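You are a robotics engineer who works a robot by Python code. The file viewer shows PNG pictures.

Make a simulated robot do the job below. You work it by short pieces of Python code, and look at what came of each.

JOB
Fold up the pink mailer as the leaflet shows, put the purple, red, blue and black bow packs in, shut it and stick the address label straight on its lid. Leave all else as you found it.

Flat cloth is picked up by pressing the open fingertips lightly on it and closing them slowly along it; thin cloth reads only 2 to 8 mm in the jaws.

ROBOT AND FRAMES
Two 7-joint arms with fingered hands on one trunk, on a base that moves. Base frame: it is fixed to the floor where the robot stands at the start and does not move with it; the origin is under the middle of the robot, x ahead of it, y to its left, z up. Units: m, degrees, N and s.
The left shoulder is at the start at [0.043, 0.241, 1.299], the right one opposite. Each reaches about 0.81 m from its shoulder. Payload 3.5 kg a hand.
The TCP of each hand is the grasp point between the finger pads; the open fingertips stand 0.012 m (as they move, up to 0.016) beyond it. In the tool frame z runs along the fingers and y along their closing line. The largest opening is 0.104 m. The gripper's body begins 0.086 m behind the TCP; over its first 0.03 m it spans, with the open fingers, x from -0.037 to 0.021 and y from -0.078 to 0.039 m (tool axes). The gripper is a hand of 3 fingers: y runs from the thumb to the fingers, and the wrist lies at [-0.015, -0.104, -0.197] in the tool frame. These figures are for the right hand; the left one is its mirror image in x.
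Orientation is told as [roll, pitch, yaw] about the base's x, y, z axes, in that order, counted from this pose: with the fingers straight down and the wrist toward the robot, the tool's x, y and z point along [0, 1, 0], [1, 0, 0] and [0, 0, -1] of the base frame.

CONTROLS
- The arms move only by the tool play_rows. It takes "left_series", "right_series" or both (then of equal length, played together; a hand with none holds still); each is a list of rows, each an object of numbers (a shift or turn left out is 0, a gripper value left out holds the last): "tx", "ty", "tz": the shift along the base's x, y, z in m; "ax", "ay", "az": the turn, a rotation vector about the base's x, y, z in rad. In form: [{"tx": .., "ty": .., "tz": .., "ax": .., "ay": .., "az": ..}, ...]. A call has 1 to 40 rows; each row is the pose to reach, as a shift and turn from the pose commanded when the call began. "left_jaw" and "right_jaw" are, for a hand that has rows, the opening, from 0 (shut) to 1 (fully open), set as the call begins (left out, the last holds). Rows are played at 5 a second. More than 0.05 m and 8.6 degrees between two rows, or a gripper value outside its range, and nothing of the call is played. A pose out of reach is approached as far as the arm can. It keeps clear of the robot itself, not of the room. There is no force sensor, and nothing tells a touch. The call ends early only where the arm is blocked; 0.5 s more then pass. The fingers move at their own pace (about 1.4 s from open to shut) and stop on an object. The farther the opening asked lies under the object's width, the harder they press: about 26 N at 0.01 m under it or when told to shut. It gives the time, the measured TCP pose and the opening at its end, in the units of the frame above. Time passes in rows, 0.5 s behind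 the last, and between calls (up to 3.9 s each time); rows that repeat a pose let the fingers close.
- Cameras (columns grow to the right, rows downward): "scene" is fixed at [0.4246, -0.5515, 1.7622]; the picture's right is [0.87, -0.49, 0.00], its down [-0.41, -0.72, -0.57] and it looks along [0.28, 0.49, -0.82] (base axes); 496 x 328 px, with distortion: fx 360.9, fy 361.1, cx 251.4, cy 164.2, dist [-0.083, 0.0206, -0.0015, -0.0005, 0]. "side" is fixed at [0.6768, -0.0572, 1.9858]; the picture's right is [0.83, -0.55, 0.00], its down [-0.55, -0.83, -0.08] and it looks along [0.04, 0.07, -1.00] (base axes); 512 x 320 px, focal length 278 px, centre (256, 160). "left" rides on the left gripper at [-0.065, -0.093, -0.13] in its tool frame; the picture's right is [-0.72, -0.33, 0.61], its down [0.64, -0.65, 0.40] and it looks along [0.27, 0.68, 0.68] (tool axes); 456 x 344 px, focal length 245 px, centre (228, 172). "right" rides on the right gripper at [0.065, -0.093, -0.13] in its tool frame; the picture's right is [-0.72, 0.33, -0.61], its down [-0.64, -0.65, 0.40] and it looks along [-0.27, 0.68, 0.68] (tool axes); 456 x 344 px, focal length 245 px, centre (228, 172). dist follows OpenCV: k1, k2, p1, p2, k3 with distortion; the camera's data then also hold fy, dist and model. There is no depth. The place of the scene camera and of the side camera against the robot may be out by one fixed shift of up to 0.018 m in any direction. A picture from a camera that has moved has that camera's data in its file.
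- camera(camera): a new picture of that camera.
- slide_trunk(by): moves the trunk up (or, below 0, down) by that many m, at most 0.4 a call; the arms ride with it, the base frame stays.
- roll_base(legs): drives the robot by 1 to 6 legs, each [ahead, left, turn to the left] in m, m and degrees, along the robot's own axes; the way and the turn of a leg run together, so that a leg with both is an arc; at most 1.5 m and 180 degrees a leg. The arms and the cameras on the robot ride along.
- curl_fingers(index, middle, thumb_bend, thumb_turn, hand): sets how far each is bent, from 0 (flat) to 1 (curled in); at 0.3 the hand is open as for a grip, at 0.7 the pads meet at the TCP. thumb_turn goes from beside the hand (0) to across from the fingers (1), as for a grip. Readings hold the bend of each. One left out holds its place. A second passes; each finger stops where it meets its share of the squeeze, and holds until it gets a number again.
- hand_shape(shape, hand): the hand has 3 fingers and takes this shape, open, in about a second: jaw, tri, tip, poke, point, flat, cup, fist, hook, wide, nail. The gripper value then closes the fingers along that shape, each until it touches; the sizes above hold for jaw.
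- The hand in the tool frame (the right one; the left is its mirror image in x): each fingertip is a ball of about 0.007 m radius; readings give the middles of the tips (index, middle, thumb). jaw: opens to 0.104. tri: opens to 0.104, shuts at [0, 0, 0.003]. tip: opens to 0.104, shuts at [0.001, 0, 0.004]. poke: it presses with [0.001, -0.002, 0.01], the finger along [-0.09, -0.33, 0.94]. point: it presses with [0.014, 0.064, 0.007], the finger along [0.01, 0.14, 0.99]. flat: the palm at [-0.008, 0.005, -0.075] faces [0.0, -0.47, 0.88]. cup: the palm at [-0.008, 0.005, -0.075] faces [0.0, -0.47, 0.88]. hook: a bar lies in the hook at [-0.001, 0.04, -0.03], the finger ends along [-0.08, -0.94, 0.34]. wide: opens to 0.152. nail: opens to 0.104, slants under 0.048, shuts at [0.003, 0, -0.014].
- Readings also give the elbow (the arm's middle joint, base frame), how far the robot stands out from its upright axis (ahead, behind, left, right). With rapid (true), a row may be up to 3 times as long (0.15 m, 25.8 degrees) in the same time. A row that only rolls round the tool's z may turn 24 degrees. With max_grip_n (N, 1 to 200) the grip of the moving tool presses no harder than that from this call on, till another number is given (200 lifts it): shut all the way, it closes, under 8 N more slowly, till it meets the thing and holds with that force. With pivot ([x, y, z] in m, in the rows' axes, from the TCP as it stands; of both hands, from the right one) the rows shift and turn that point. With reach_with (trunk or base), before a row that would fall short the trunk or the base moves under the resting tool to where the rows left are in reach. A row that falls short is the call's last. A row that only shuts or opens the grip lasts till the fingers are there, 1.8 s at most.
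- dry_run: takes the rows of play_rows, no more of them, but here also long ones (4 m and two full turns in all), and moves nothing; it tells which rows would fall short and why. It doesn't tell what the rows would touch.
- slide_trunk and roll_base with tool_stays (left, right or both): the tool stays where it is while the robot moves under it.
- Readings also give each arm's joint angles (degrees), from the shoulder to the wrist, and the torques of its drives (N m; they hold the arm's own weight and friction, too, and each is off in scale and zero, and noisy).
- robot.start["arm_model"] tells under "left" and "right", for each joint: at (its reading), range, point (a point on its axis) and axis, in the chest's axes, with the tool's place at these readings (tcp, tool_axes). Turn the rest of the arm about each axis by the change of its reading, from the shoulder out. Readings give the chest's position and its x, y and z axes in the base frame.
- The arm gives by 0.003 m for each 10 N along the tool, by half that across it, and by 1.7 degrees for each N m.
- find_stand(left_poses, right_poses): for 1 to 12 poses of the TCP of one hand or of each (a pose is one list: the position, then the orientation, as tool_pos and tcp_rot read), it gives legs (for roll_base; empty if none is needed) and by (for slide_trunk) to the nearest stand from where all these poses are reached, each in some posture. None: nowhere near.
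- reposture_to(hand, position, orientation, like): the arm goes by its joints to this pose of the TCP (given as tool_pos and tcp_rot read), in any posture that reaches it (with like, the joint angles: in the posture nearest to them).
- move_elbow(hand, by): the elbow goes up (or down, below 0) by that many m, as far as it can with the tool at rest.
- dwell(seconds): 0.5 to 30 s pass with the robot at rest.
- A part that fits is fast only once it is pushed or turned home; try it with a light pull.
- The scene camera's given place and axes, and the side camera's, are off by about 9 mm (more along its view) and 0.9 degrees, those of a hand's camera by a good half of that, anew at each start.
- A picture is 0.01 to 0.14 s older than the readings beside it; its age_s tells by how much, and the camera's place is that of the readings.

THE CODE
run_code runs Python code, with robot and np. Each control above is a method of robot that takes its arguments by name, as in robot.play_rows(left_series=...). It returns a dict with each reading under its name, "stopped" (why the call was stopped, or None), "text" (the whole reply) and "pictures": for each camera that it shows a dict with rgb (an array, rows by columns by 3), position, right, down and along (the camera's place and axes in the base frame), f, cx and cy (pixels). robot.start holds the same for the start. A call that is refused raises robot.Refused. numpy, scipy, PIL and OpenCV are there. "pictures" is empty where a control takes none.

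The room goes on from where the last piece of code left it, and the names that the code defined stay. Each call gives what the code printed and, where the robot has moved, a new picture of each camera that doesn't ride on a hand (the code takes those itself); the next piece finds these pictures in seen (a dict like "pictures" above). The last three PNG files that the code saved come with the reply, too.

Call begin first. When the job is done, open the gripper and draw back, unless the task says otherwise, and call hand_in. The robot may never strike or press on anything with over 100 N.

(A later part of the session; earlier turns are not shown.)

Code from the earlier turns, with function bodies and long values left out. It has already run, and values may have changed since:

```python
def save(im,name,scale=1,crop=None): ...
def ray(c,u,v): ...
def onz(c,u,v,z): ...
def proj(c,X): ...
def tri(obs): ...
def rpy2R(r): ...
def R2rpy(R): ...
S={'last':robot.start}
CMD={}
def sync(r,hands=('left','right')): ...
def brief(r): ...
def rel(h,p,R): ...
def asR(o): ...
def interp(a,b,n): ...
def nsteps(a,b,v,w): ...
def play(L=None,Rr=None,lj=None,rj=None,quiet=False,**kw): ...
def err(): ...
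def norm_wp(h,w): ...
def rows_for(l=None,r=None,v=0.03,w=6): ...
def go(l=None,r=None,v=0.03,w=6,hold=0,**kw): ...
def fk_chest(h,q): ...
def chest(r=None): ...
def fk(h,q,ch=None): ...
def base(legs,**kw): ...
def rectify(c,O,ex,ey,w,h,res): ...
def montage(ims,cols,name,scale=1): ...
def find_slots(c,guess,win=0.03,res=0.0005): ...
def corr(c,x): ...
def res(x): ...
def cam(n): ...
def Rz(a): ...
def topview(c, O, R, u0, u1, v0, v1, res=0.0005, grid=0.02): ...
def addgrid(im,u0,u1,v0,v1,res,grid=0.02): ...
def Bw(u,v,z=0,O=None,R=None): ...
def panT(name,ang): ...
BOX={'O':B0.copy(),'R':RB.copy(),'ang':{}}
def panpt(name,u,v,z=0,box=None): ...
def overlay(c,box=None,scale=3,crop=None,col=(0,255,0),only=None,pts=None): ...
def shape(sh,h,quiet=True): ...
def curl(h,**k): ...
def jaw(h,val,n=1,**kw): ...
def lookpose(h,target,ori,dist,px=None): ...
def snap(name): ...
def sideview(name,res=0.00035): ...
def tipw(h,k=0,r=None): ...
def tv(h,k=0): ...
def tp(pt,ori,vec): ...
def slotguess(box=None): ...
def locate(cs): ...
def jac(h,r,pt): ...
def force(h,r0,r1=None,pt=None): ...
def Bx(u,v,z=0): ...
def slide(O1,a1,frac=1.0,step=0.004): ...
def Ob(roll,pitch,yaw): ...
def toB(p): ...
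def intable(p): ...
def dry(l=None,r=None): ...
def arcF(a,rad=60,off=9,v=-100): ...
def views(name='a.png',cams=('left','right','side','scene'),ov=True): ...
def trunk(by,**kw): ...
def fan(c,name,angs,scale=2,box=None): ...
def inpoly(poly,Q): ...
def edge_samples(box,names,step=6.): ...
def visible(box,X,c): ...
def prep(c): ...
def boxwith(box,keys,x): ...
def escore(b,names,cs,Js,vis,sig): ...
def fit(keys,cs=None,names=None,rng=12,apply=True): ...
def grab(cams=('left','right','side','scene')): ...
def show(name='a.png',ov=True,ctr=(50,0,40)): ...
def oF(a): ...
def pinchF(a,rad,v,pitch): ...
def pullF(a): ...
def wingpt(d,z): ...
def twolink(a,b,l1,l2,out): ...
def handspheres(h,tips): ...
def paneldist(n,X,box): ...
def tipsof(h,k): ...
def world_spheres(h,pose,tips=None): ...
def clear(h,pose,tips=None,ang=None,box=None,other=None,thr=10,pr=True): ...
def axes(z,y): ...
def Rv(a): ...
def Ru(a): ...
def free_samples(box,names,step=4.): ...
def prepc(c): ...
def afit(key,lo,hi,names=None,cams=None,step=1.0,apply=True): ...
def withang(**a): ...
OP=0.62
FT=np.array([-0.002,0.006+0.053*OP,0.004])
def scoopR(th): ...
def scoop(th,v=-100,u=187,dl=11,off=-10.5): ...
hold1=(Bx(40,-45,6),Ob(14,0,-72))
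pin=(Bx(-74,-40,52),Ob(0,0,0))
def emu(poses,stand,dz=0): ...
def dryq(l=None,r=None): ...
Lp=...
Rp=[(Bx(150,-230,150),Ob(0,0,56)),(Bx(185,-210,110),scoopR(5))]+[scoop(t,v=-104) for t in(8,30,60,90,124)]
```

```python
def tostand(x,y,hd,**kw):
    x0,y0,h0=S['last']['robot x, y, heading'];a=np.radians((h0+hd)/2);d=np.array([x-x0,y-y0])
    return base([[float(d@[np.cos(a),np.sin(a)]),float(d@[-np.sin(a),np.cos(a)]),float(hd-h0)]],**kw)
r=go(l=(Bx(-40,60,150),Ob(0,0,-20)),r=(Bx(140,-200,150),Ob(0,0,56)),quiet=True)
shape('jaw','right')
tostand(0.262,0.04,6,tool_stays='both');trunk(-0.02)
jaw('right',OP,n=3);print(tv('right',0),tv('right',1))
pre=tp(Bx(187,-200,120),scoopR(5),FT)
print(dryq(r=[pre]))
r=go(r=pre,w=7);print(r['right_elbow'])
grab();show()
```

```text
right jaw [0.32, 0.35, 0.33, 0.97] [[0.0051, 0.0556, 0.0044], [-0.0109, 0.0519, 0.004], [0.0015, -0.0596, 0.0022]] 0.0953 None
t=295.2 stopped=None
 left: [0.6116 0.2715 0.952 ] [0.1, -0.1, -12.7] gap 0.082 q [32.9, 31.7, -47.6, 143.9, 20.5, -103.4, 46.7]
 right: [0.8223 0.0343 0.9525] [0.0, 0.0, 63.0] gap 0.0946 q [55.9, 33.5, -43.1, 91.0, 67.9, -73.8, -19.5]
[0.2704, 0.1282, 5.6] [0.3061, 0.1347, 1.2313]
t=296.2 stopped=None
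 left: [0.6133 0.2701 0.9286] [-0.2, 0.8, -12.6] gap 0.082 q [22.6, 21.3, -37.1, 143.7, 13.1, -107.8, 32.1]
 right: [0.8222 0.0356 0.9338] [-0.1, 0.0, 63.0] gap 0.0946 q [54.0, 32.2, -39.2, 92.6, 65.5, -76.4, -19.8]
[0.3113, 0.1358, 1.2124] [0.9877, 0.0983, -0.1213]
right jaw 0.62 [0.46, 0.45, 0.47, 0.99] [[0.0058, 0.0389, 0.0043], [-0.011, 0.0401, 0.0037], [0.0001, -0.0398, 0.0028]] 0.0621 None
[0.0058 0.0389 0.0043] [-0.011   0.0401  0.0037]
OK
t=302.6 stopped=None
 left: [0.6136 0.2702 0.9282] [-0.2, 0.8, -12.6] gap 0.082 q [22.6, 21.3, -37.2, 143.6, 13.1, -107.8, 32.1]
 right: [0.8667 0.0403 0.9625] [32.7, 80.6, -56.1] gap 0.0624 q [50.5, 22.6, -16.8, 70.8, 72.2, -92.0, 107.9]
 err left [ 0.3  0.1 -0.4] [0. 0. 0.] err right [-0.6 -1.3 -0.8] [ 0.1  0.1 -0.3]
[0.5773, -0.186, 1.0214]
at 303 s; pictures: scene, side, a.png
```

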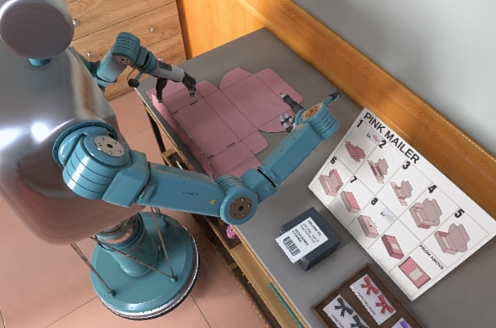

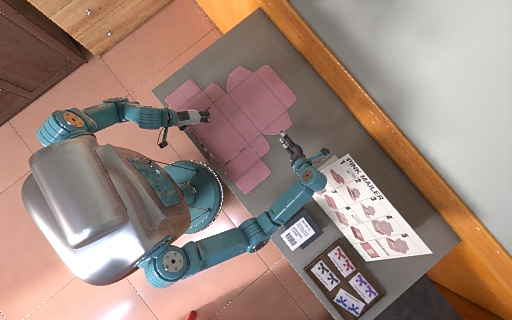

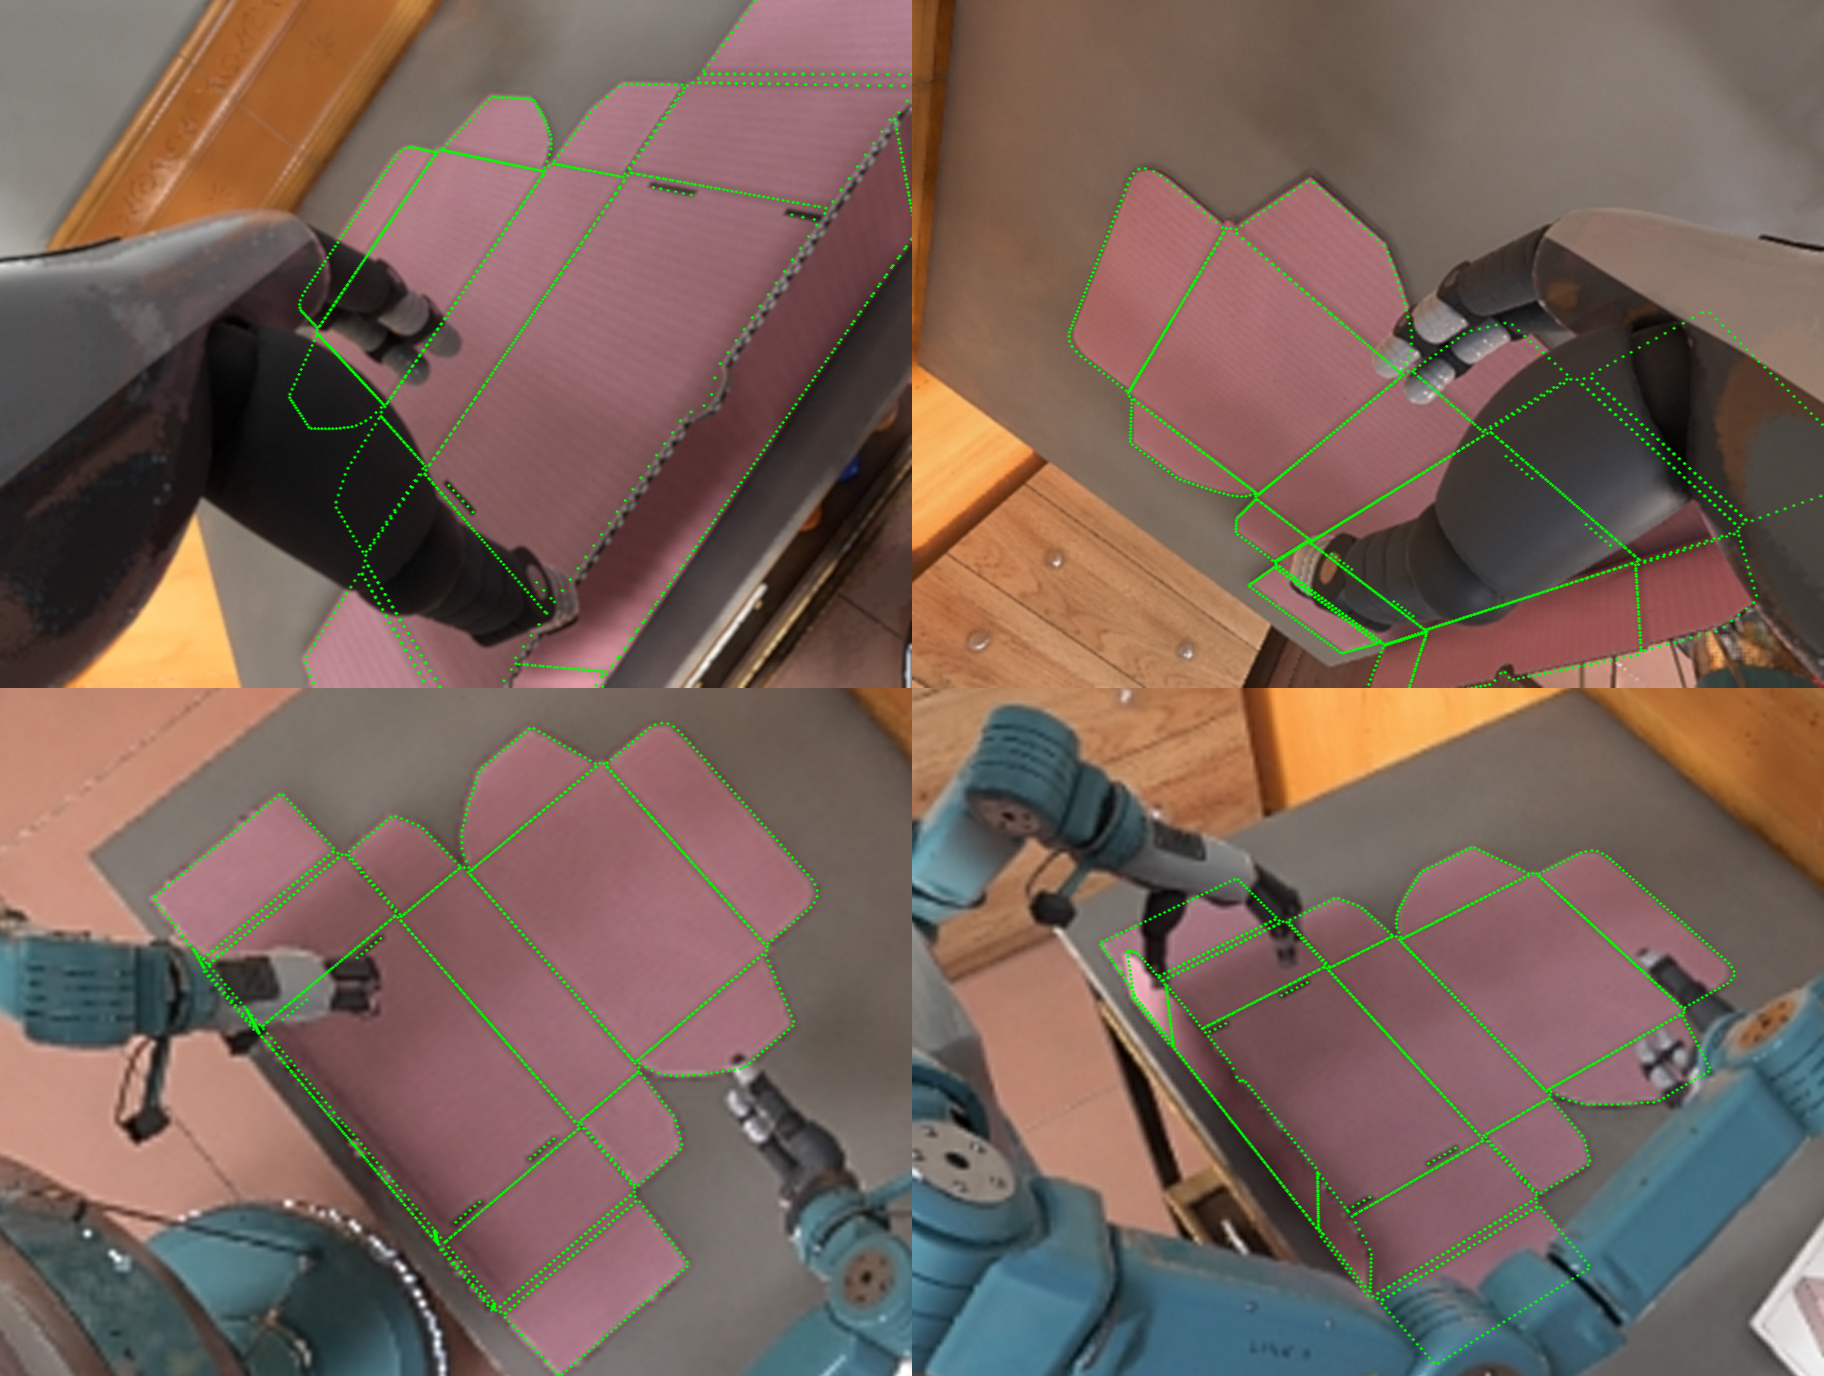

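```python
r=go(l=(Bx(-20,70,120),Ob(0,0,-10)),quiet=True)
r=tostand(0.255,0.045,6,tool_stays='right');print(r['text'][:300])
print(dryq(l=Lp[:6]));print(dryq(r=Rp[1:]))
```

```text
t=305.6 stopped=None
 left: [0.6138 0.202  0.9234] [-0.1, -0.2, -2.4] gap 0.082 q [22.3, 19.9, -37.3, 141.3, 6.0, -108.7, 37.0]
 right: [0.8682 0.0425 0.9626] [33.2, 80.4, -55.6] gap 0.0624 q [55.1, 13.5, -21.4, 64.8, 66.7, -86.9, 111.1]
[0.2538, 0.0516, 6.2] [0.2971, 0.0526, 1.2142]
time: 305.6
left_tool_pos: [0.6138, 0.202, 0.9234]
left_tcp_rot: [-0.1, -0.2, -2.4]
left_finger_gap: 0.082
left_shape: jaw
left_bend: [0.38, 0.38, 0.39, 0.98]
left_fingertips: [[-0.0066, 0.0492, 0.004], [0.0105, 0.0486, 0.0042], [0.0008, -0.0502, 0.0026]]
left_joint angles: [22.3, 19.9, -37.3, 141.3
OK
OK
at 306 s; pictures: scene, side
```

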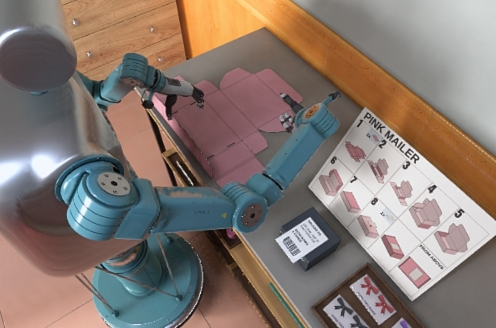

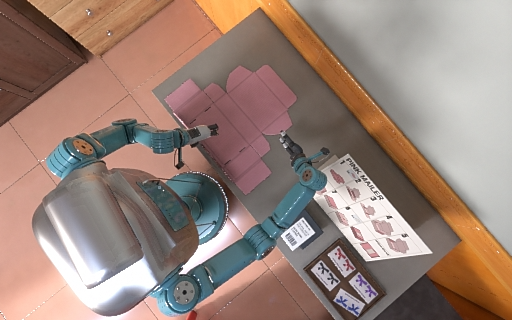

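```python
oS=Rv(0)@axes([.08,1,-.22],[0,0,-1])
p=tp(Bx(190,-195,30),oS,FT);o=clear('right',p,thr=60,pr=False);dt=min(d for d,a,b in o if b=='TABLE');zt=30-dt+3;print(zt)
clear('right',tp(Bx(190,-195,zt),oS,FT),thr=25)
r=go(r=[tp(Bx(190,-195,50),oS,FT)],l=[(Bx(-74,-40,110),Ob(0,4,0))],lj=0.4,v=0.02,hold=2,quiet=True);r0=r
r=go(r=tp(Bx(190,-195,zt),oS,FT),l=(Bx(-74,-40,54),None),v=0.01,hold=1);print(force('right',r0))
jaw('left',0.0,n=6,max_grip_n=20)
r=go(l=(Bx(-56,-40,162),Ob(0,10,0)),v=0.008,hold=1)
grab();show(ov=False)
```

```text
13.899999999999999
   r mid1/TABLE:3.0 mid2/TABLE:4.0 midT/TABLE:8.6 idxT/TABLE:9.6 idx2/TABLE:10.6 idx1/TABLE:12.6 idxT/wingR:23.5
t=309.2 stopped=None
 left: [0.591  0.1678 0.8587] [0.0, 4.2, 7.0] gap 0.0415 q [45.4, 30.3, -76.1, 133.4, 12.7, -105.2, 81.8]
 right: [0.8738 0.0497 0.8565] [0.7, 77.6, -86.5] gap 0.0619 q [59.0, 7.0, -24.7, 37.7, 63.8, -79.1, 96.8]
 err left [1.2 1.6 0.5] [-0.   0.2 -0.2] err right [ 0.8 -0.3 -0.4] [-0.  -0.2  0.2]
[0.8 0.  0.5]
left jaw 0.0 [0.7, 0.71, 0.68, 1.0] [[-0.006, 0.0028, 0.0039], [0.0096, 0.0029, 0.0042], [0.0002, -0.0086, 0.0028]] 0.0 None
t=315.1 stopped=None
 left: [0.6092 0.17   0.9662] [-0.2, 10.1, 6.9] gap 0.0 q [66.9, 28.3, -68.6, 134.9, 45.4, -113.8, 87.9]
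 right: [0.8737 0.0497 0.8564] [0.5, 77.6, -86.7] gap 0.0619 q [59.0, 7.0, -24.7, 37.6, 63.8, -79.1, 96.8]
 err left [1.5 1.5 0. ] [-0.2  0.1 -0.3] err right [ 0.7 -0.3 -0.5] [-0.  -0.1  0.2]
at 315 s; pictures: scene, side, a.png
```

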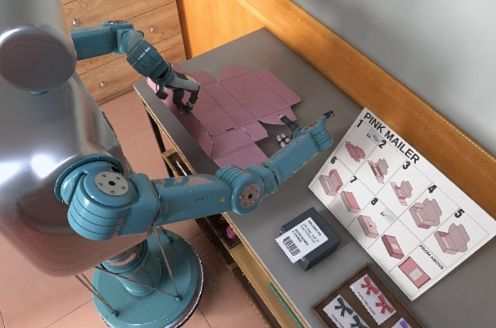

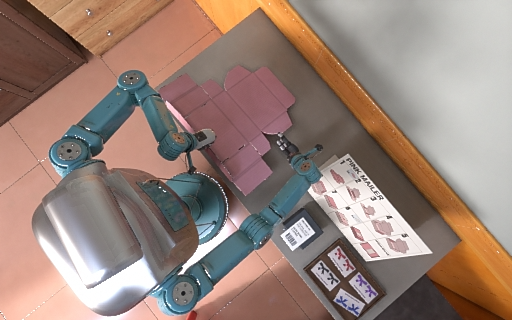

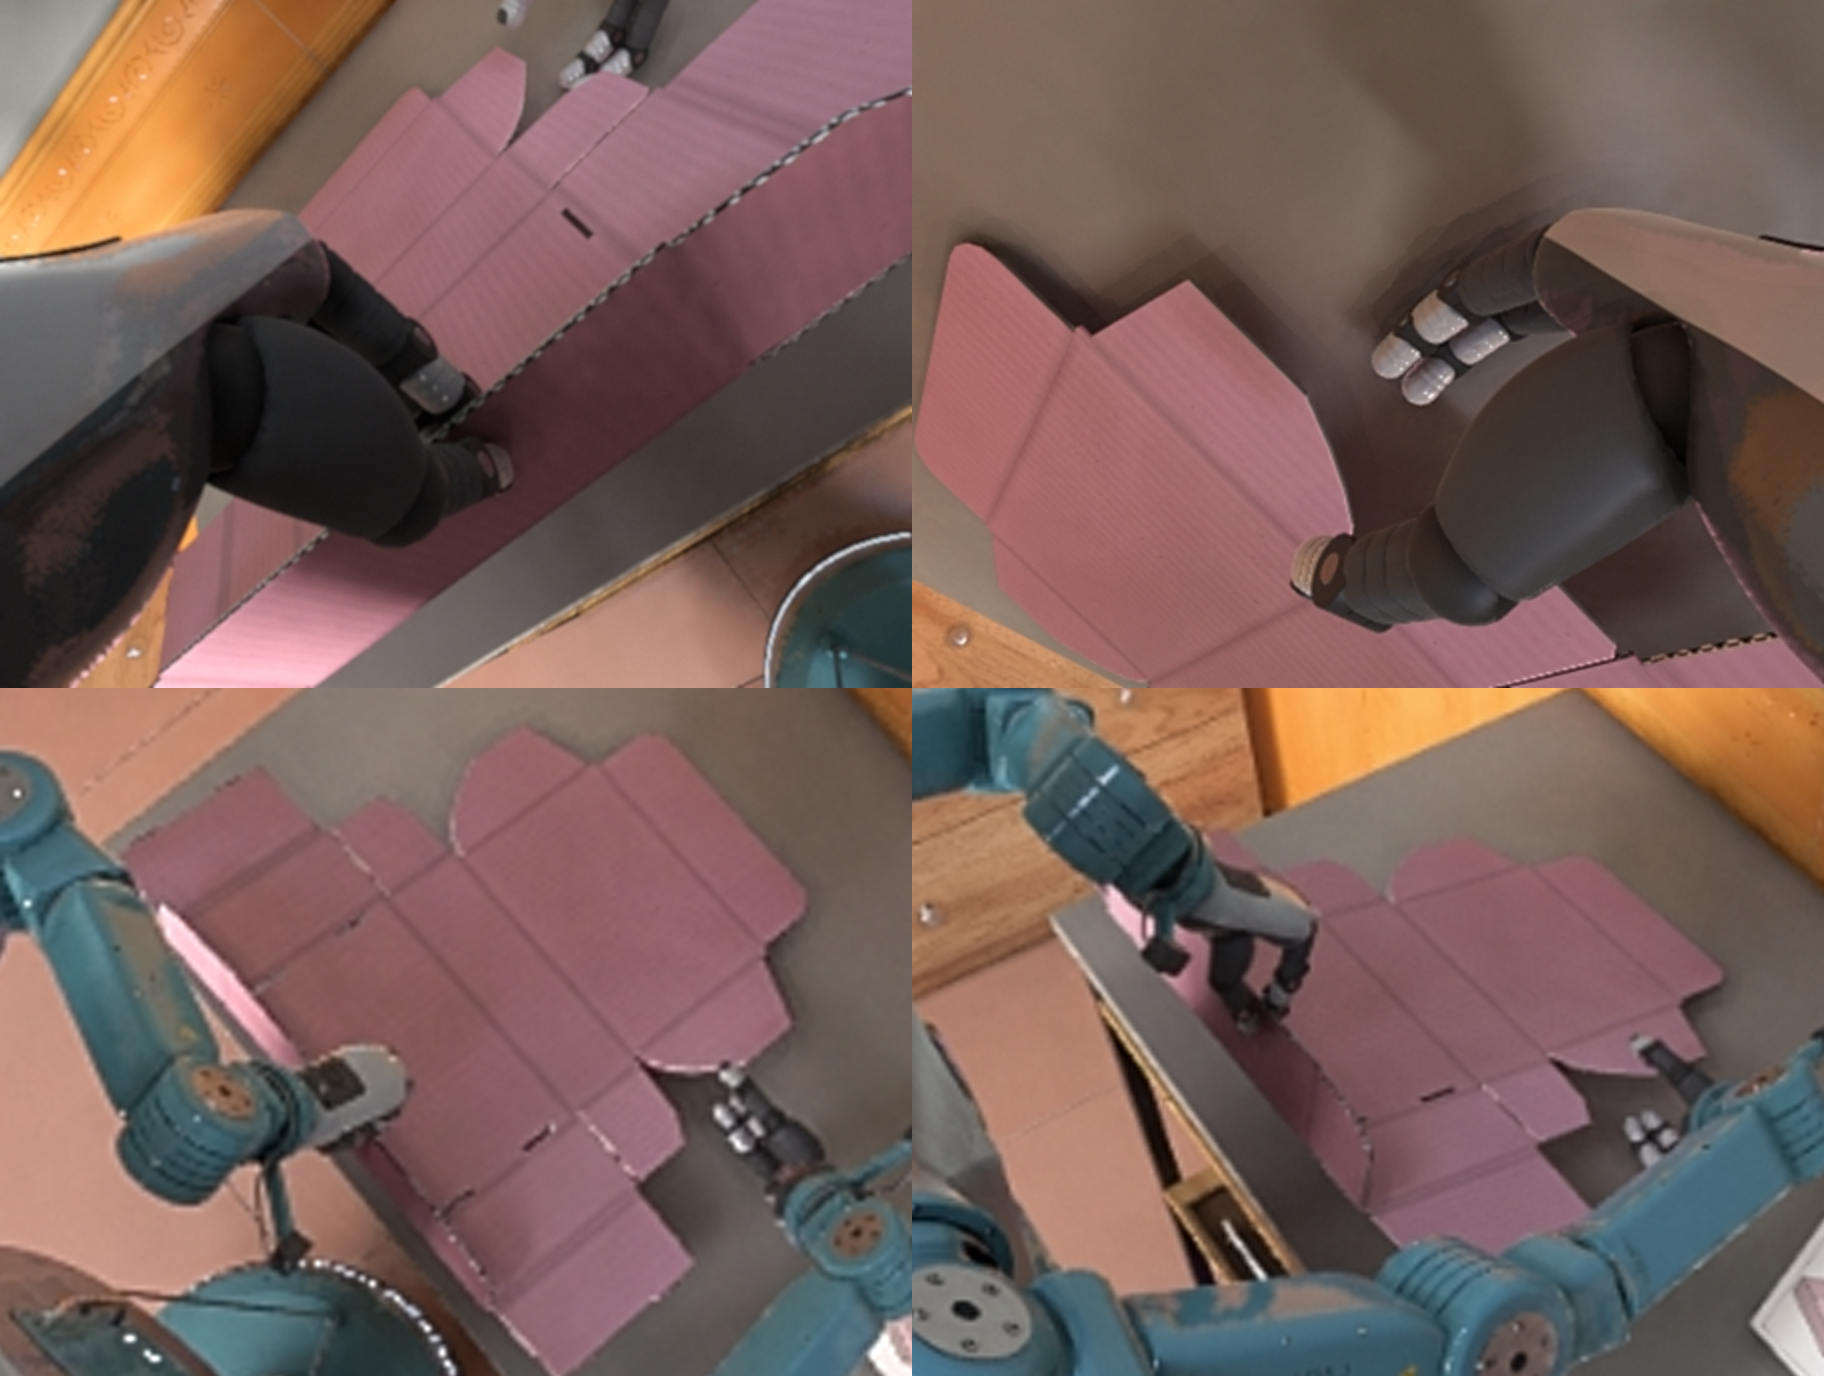

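```python
def T2(pl,pr,a='left',b='right'):
    X,e=tri([(S['c'][a],pl[0]/2,pl[1]/2),(S['c'][b],(pr[0]-912)/2,pr[1]/2)]);print(np.round(toB(X),1),e);return X
T2((526,64),(1307,395));T2((497,48),(1188,282));T2((648,90),(1617,657))
print(toB(tipw('right',0)),toB(tipw('right',1)))
```

```text
[ 217.5 -180.    37.8] [0.0006, 0.0006]
[ 273.3 -179.5   27. ] [0.0003, 0.0003]
[  83.6 -197.2   70.8] [0.0008, 0.0008]
[ 198.5633 -195.7702   13.295 ] [ 182.0166 -194.4455   13.0471]
at 315 s; pictures: none, as the robot has not moved
```

```python
r=go(r=tp(Bx(188,-118,zt+1),oS,FT),v=0.01,quiet=True);print(force('right',r0))
r=go(l=(Bx(-71,-40,54),Ob(0,6,0)),v=0.008,hold=1,quiet=True);print(force('right',r0))
jaw('left',0.45,n=3)
r=go(l=(Bx(-72,-40,110),None),v=0.015,quiet=True)
r=go(l=[(Bx(10,-30,110),Ob(8,0,-45)),(Bx(38,-45,70),Ob(14,0,-72))],lj=0.8,hold=1,max_grip_n=200)
grab();BOX['ang']={'front':97,'back':5,'lid':3,'wingR':8};fit(['u','yaw','v'],names=['base','front','sideL','sideR','inL','inR','feL','feR']);show()
```

```text
[-0.4 -3.1  2.2]
[-0.3 -2.4  0.9]
left jaw 0.45 [0.52, 0.53, 0.53, 1.0] [[-0.0059, 0.0307, 0.0044], [0.0102, 0.0296, 0.0035], [0.0002, -0.0307, 0.0027]] 0.0465 None
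t=327.2 stopped=None
 left: [0.7017 0.1773 0.8738] [14.0, 0.0, -65.1] gap 0.0826 q [80.1, 41.8, -97.7, 112.7, 51.5, -42.1, 8.3]
 right: [0.8611 0.1267 0.8572] [0.6, 77.5, -86.6] gap 0.0621 q [60.4, -1.4, -26.5, 34.0, 60.2, -73.8, 101.2]
 err left [ 0.1  2.  -0.4] [ 0.  -0.  -0.3] err right [-0.2  0.5 -0.7] [-0.1 -0.1  0.2]
fit [0.6538 0.2123 0.8042] 7.8 {'front': 97.0, 'back': 5.0, 'lid': 3.0, 'wingR': 8.0}
at 327 s; pictures: scene, side, a.png
```

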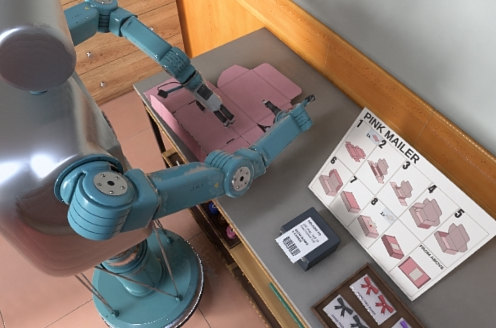

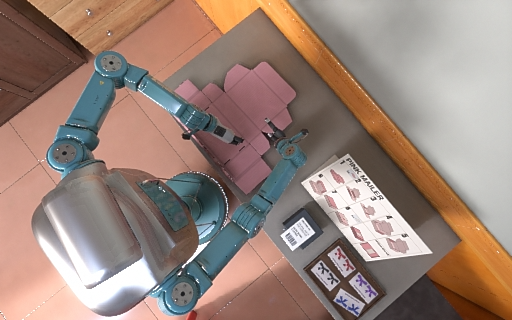

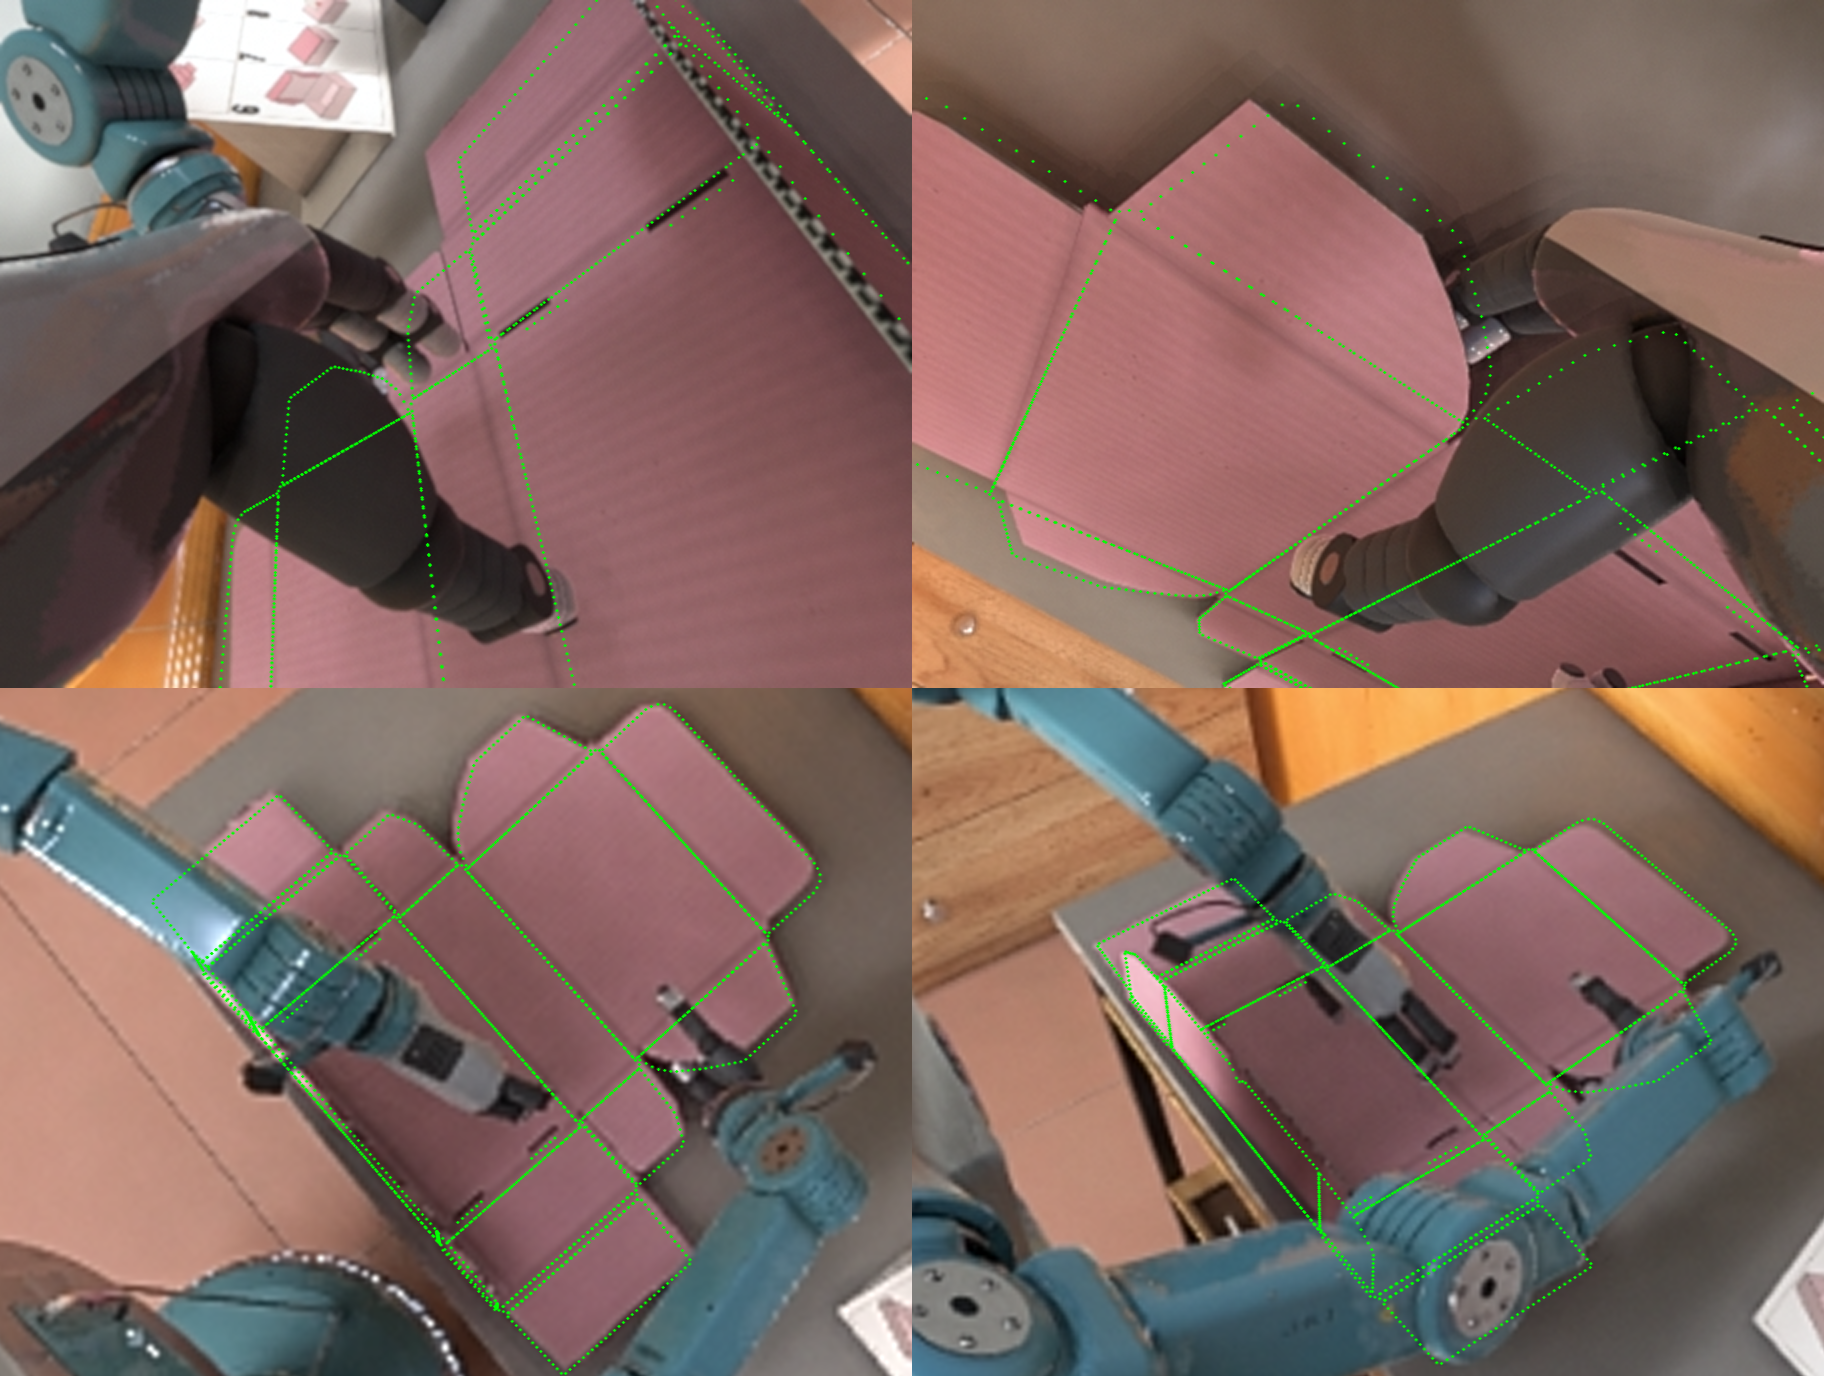

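```python
r=go(l=(Bx(40,-45,30),None),v=0.02,hold=1,quiet=True);rl=r
r=go(l=(Bx(40,-45,5),None),v=0.006,hold=1,quiet=True);print(force('left',rl,pt=CMD['left'][0]));err()
grab();fit(['u','yaw','v'],names=['base','front','sideL','sideR','inL','inR'],rng=6)
rr=r
print(dryq(r=[scoop(t,v=-104) for t in(12,30,60,90)]))
for seq in ([(10,-114,4),(16,-108,8),(24,-104,11)],[(34,-104,11),(45,-104,11)]):
    r=go(r=[scoop(t,v=v,dl=dl) for t,v,dl in seq],v=0.005,w=3,quiet=True)
    print(force('right',rr),force('left',rl,pt=CMD['left'][0]),r['right_fingertips'],r['left_fingertips']);err()
grab();BOX['ang']={'front':97,'back':43,'lid':11,'wingR':4};show()
```

```text
[-1.3  0.8 11.4]
 err left [0.4 0.6 5.8] [-1.  -0.4 -0.5] err right [-0.7  0.2 -0.8] [-0.1 -0.2  0.5]
fit [0.658  0.217  0.8042] 8.5 {'front': 97.0, 'back': 5.0, 'lid': 3.0, 'wingR': 8.0}
OK
[-1.1 -5.2 -0.3] [-1.2  0.1 10.8] [[0.0073, 0.0389, 0.0037], [-0.0113, 0.041, 0.004], [-0.0005, -0.0403, 0.0024]] [[-0.0067, 0.0493, 0.0043], [0.0101, 0.0466, 0.0042], [0.0018, -0.05, 0.0044]]
 err left [ 2.1 -0.8  5.4] [-0.7 -0.1 -0.3] err right [-0.4 -1.6 -0.2] [-0.3 -0.1  0.1]
[-1.5  0.3 -1.4] [ 0.  -1.   9.8] [[0.0064, 0.0388, 0.0041], [-0.0112, 0.0394, 0.004], [-0.0003, -0.0396, 0.0035]] [[-0.0058, 0.0489, 0.0034], [0.0105, 0.0486, 0.004], [0.0009, -0.0489, 0.0025]]
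 err left [ 2.3 -1.2  5.3] [-0.7 -0.1 -0.3] err right [ 0.1 -1.2 -0.5] [-0.2  0.2 -0.2]
at 335 s; pictures: scene, side, a.png
```

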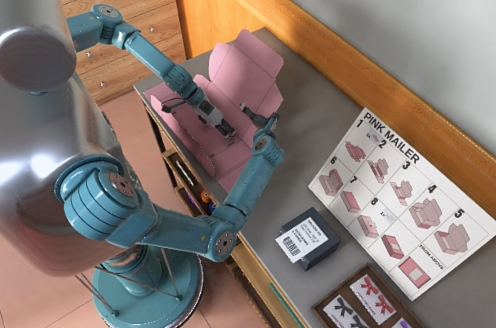

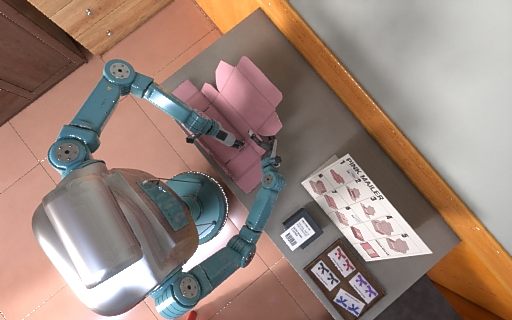

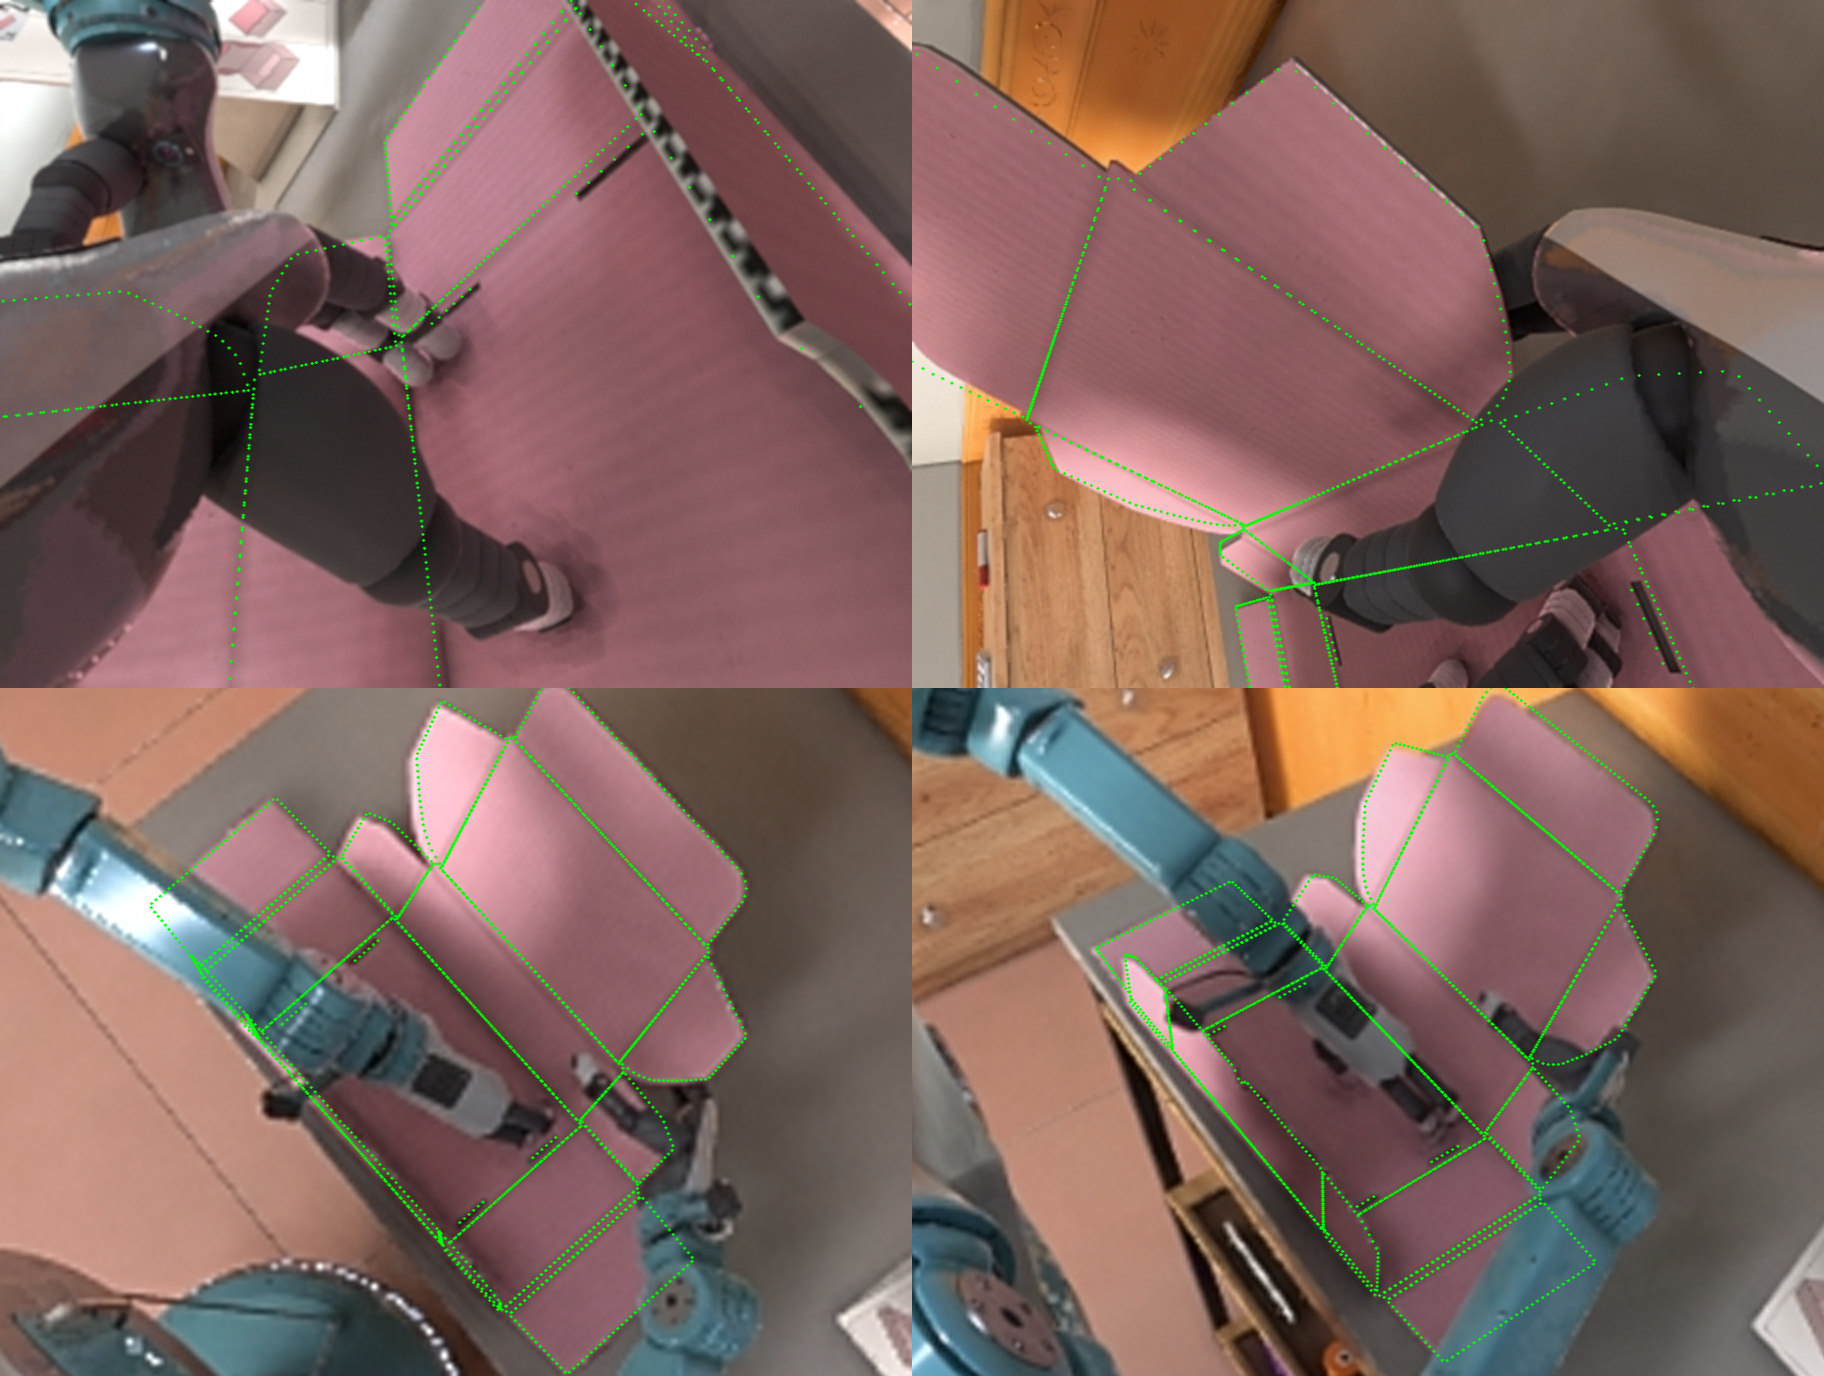

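```python
curl('right',thumb_bend=0.60);r=robot.dwell(seconds=0.5);S['last']=r;print(r['right_fingertips'])
for t in(70,80,88):
    print(t,end='');clear('right',scoop(t,v=-104,dl=8),ang=dict(back=t,lid=8,wingR=4),other=(CMD['left'],None),thr=14)
    clear('left',CMD['left'],ang=dict(back=t,lid=8,wingR=4),thr=20)
r=go(r=[scoop(t,v=-104,dl=9) for t in(55,65,75)],v=0.005,w=3,quiet=True);print(force('left',rl,pt=CMD['left'][0]));err()
r=go(r=[scoop(t,v=-104,dl=8) for t in(82,88)],v=0.005,w=3,hold=5,quiet=True);print(force('left',rl,pt=CMD['left'][0]));err()
grab();BOX['ang']={'front':97,'back':86,'lid':8,'wingR':4};fit(['u','yaw','v'],names=['base','front','sideL','sideR','inL','inR'],rng=6);show(ctr=(30,0,90))
```

```text
right {'thumb_bend': 0.6} [0.45, 0.45, 0.53, 0.99] [[0.0064, 0.0388, 0.0041], [-0.0112, 0.0394, 0.004], [0.0035, -0.0208, 0.0025]] 0.0451 None
[[0.0064, 0.0388, 0.0041], [-0.0112, 0.0394, 0.004], [0.0035, -0.0208, 0.0025]]
70   r midT/lid:0.3 idx1/wingR:1.2 idxT/lid:1.5 idx2/wingR:2.5 idx2/lid:2.6 midT/wingR:3.8 mid2/wingR:4.2 mid2/lid:4.6 idxT/wingR:4.9
   l idxT/base:-6.9 thbT/base:-5.7 idxT/TABLE:-3.9 midT/base:-3.5 thbT/TABLE:-2.7 midT/TABLE:-0.5 idx2/base:2.6 idx2/TABLE:5.6 mid2/base:8.2
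80   r midT/lid:-0.3 idx1/wingR:1.7 idxT/lid:2.0 idx2/lid:3.1 idx2/wingR:3.1 midT/wingR:3.3 mid2/wingR:3.7 mid2/lid:4.3 idxT/wingR:5.4
   l idxT/base:-6.9 thbT/base:-5.7 idxT/TABLE:-3.9 midT/base:-3.5 thbT/TABLE:-2.7 midT/TABLE:-0.5 idx2/base:2.6 idx2/TABLE:5.6 mid2/base:8.2
88   r midT/lid:-0.7 idx1/wingR:2.4 idxT/lid:2.4 midT/wingR:2.8 mid2/wingR:3.4 idx2/wingR:3.5 idx2/lid:3.6 mid2/lid:4.0 palm/wingR:4.8
   l idxT/base:-6.9 thbT/base:-5.7 idxT/TABLE:-3.9 midT/base:-3.5 thbT/TABLE:-2.7 midT/TABLE:-0.5 idx2/base:2.6 idx2/TABLE:5.6 mid2/base:8.2
[-0.1 -0.7  9.8]
 err left [ 2.3 -1.2  5.2] [-0.7 -0.1 -0.3] err right [-0.3 -0.3 -0.1] [ 0.  -0.1  0.1]
[-0.4 -0.5 10.8]
 err left [ 2.3 -1.2  5.2] [-0.7 -0.1 -0.3] err right [-1.4 -1.  -0.7] [-0.2 -0.   0. ]
fit [0.6542 0.2171 0.8042] 8.9 {'front': 97.0, 'back': 86.0, 'lid': 8.0, 'wingR': 4.0}
at 342 s; pictures: scene, side, a.png
```

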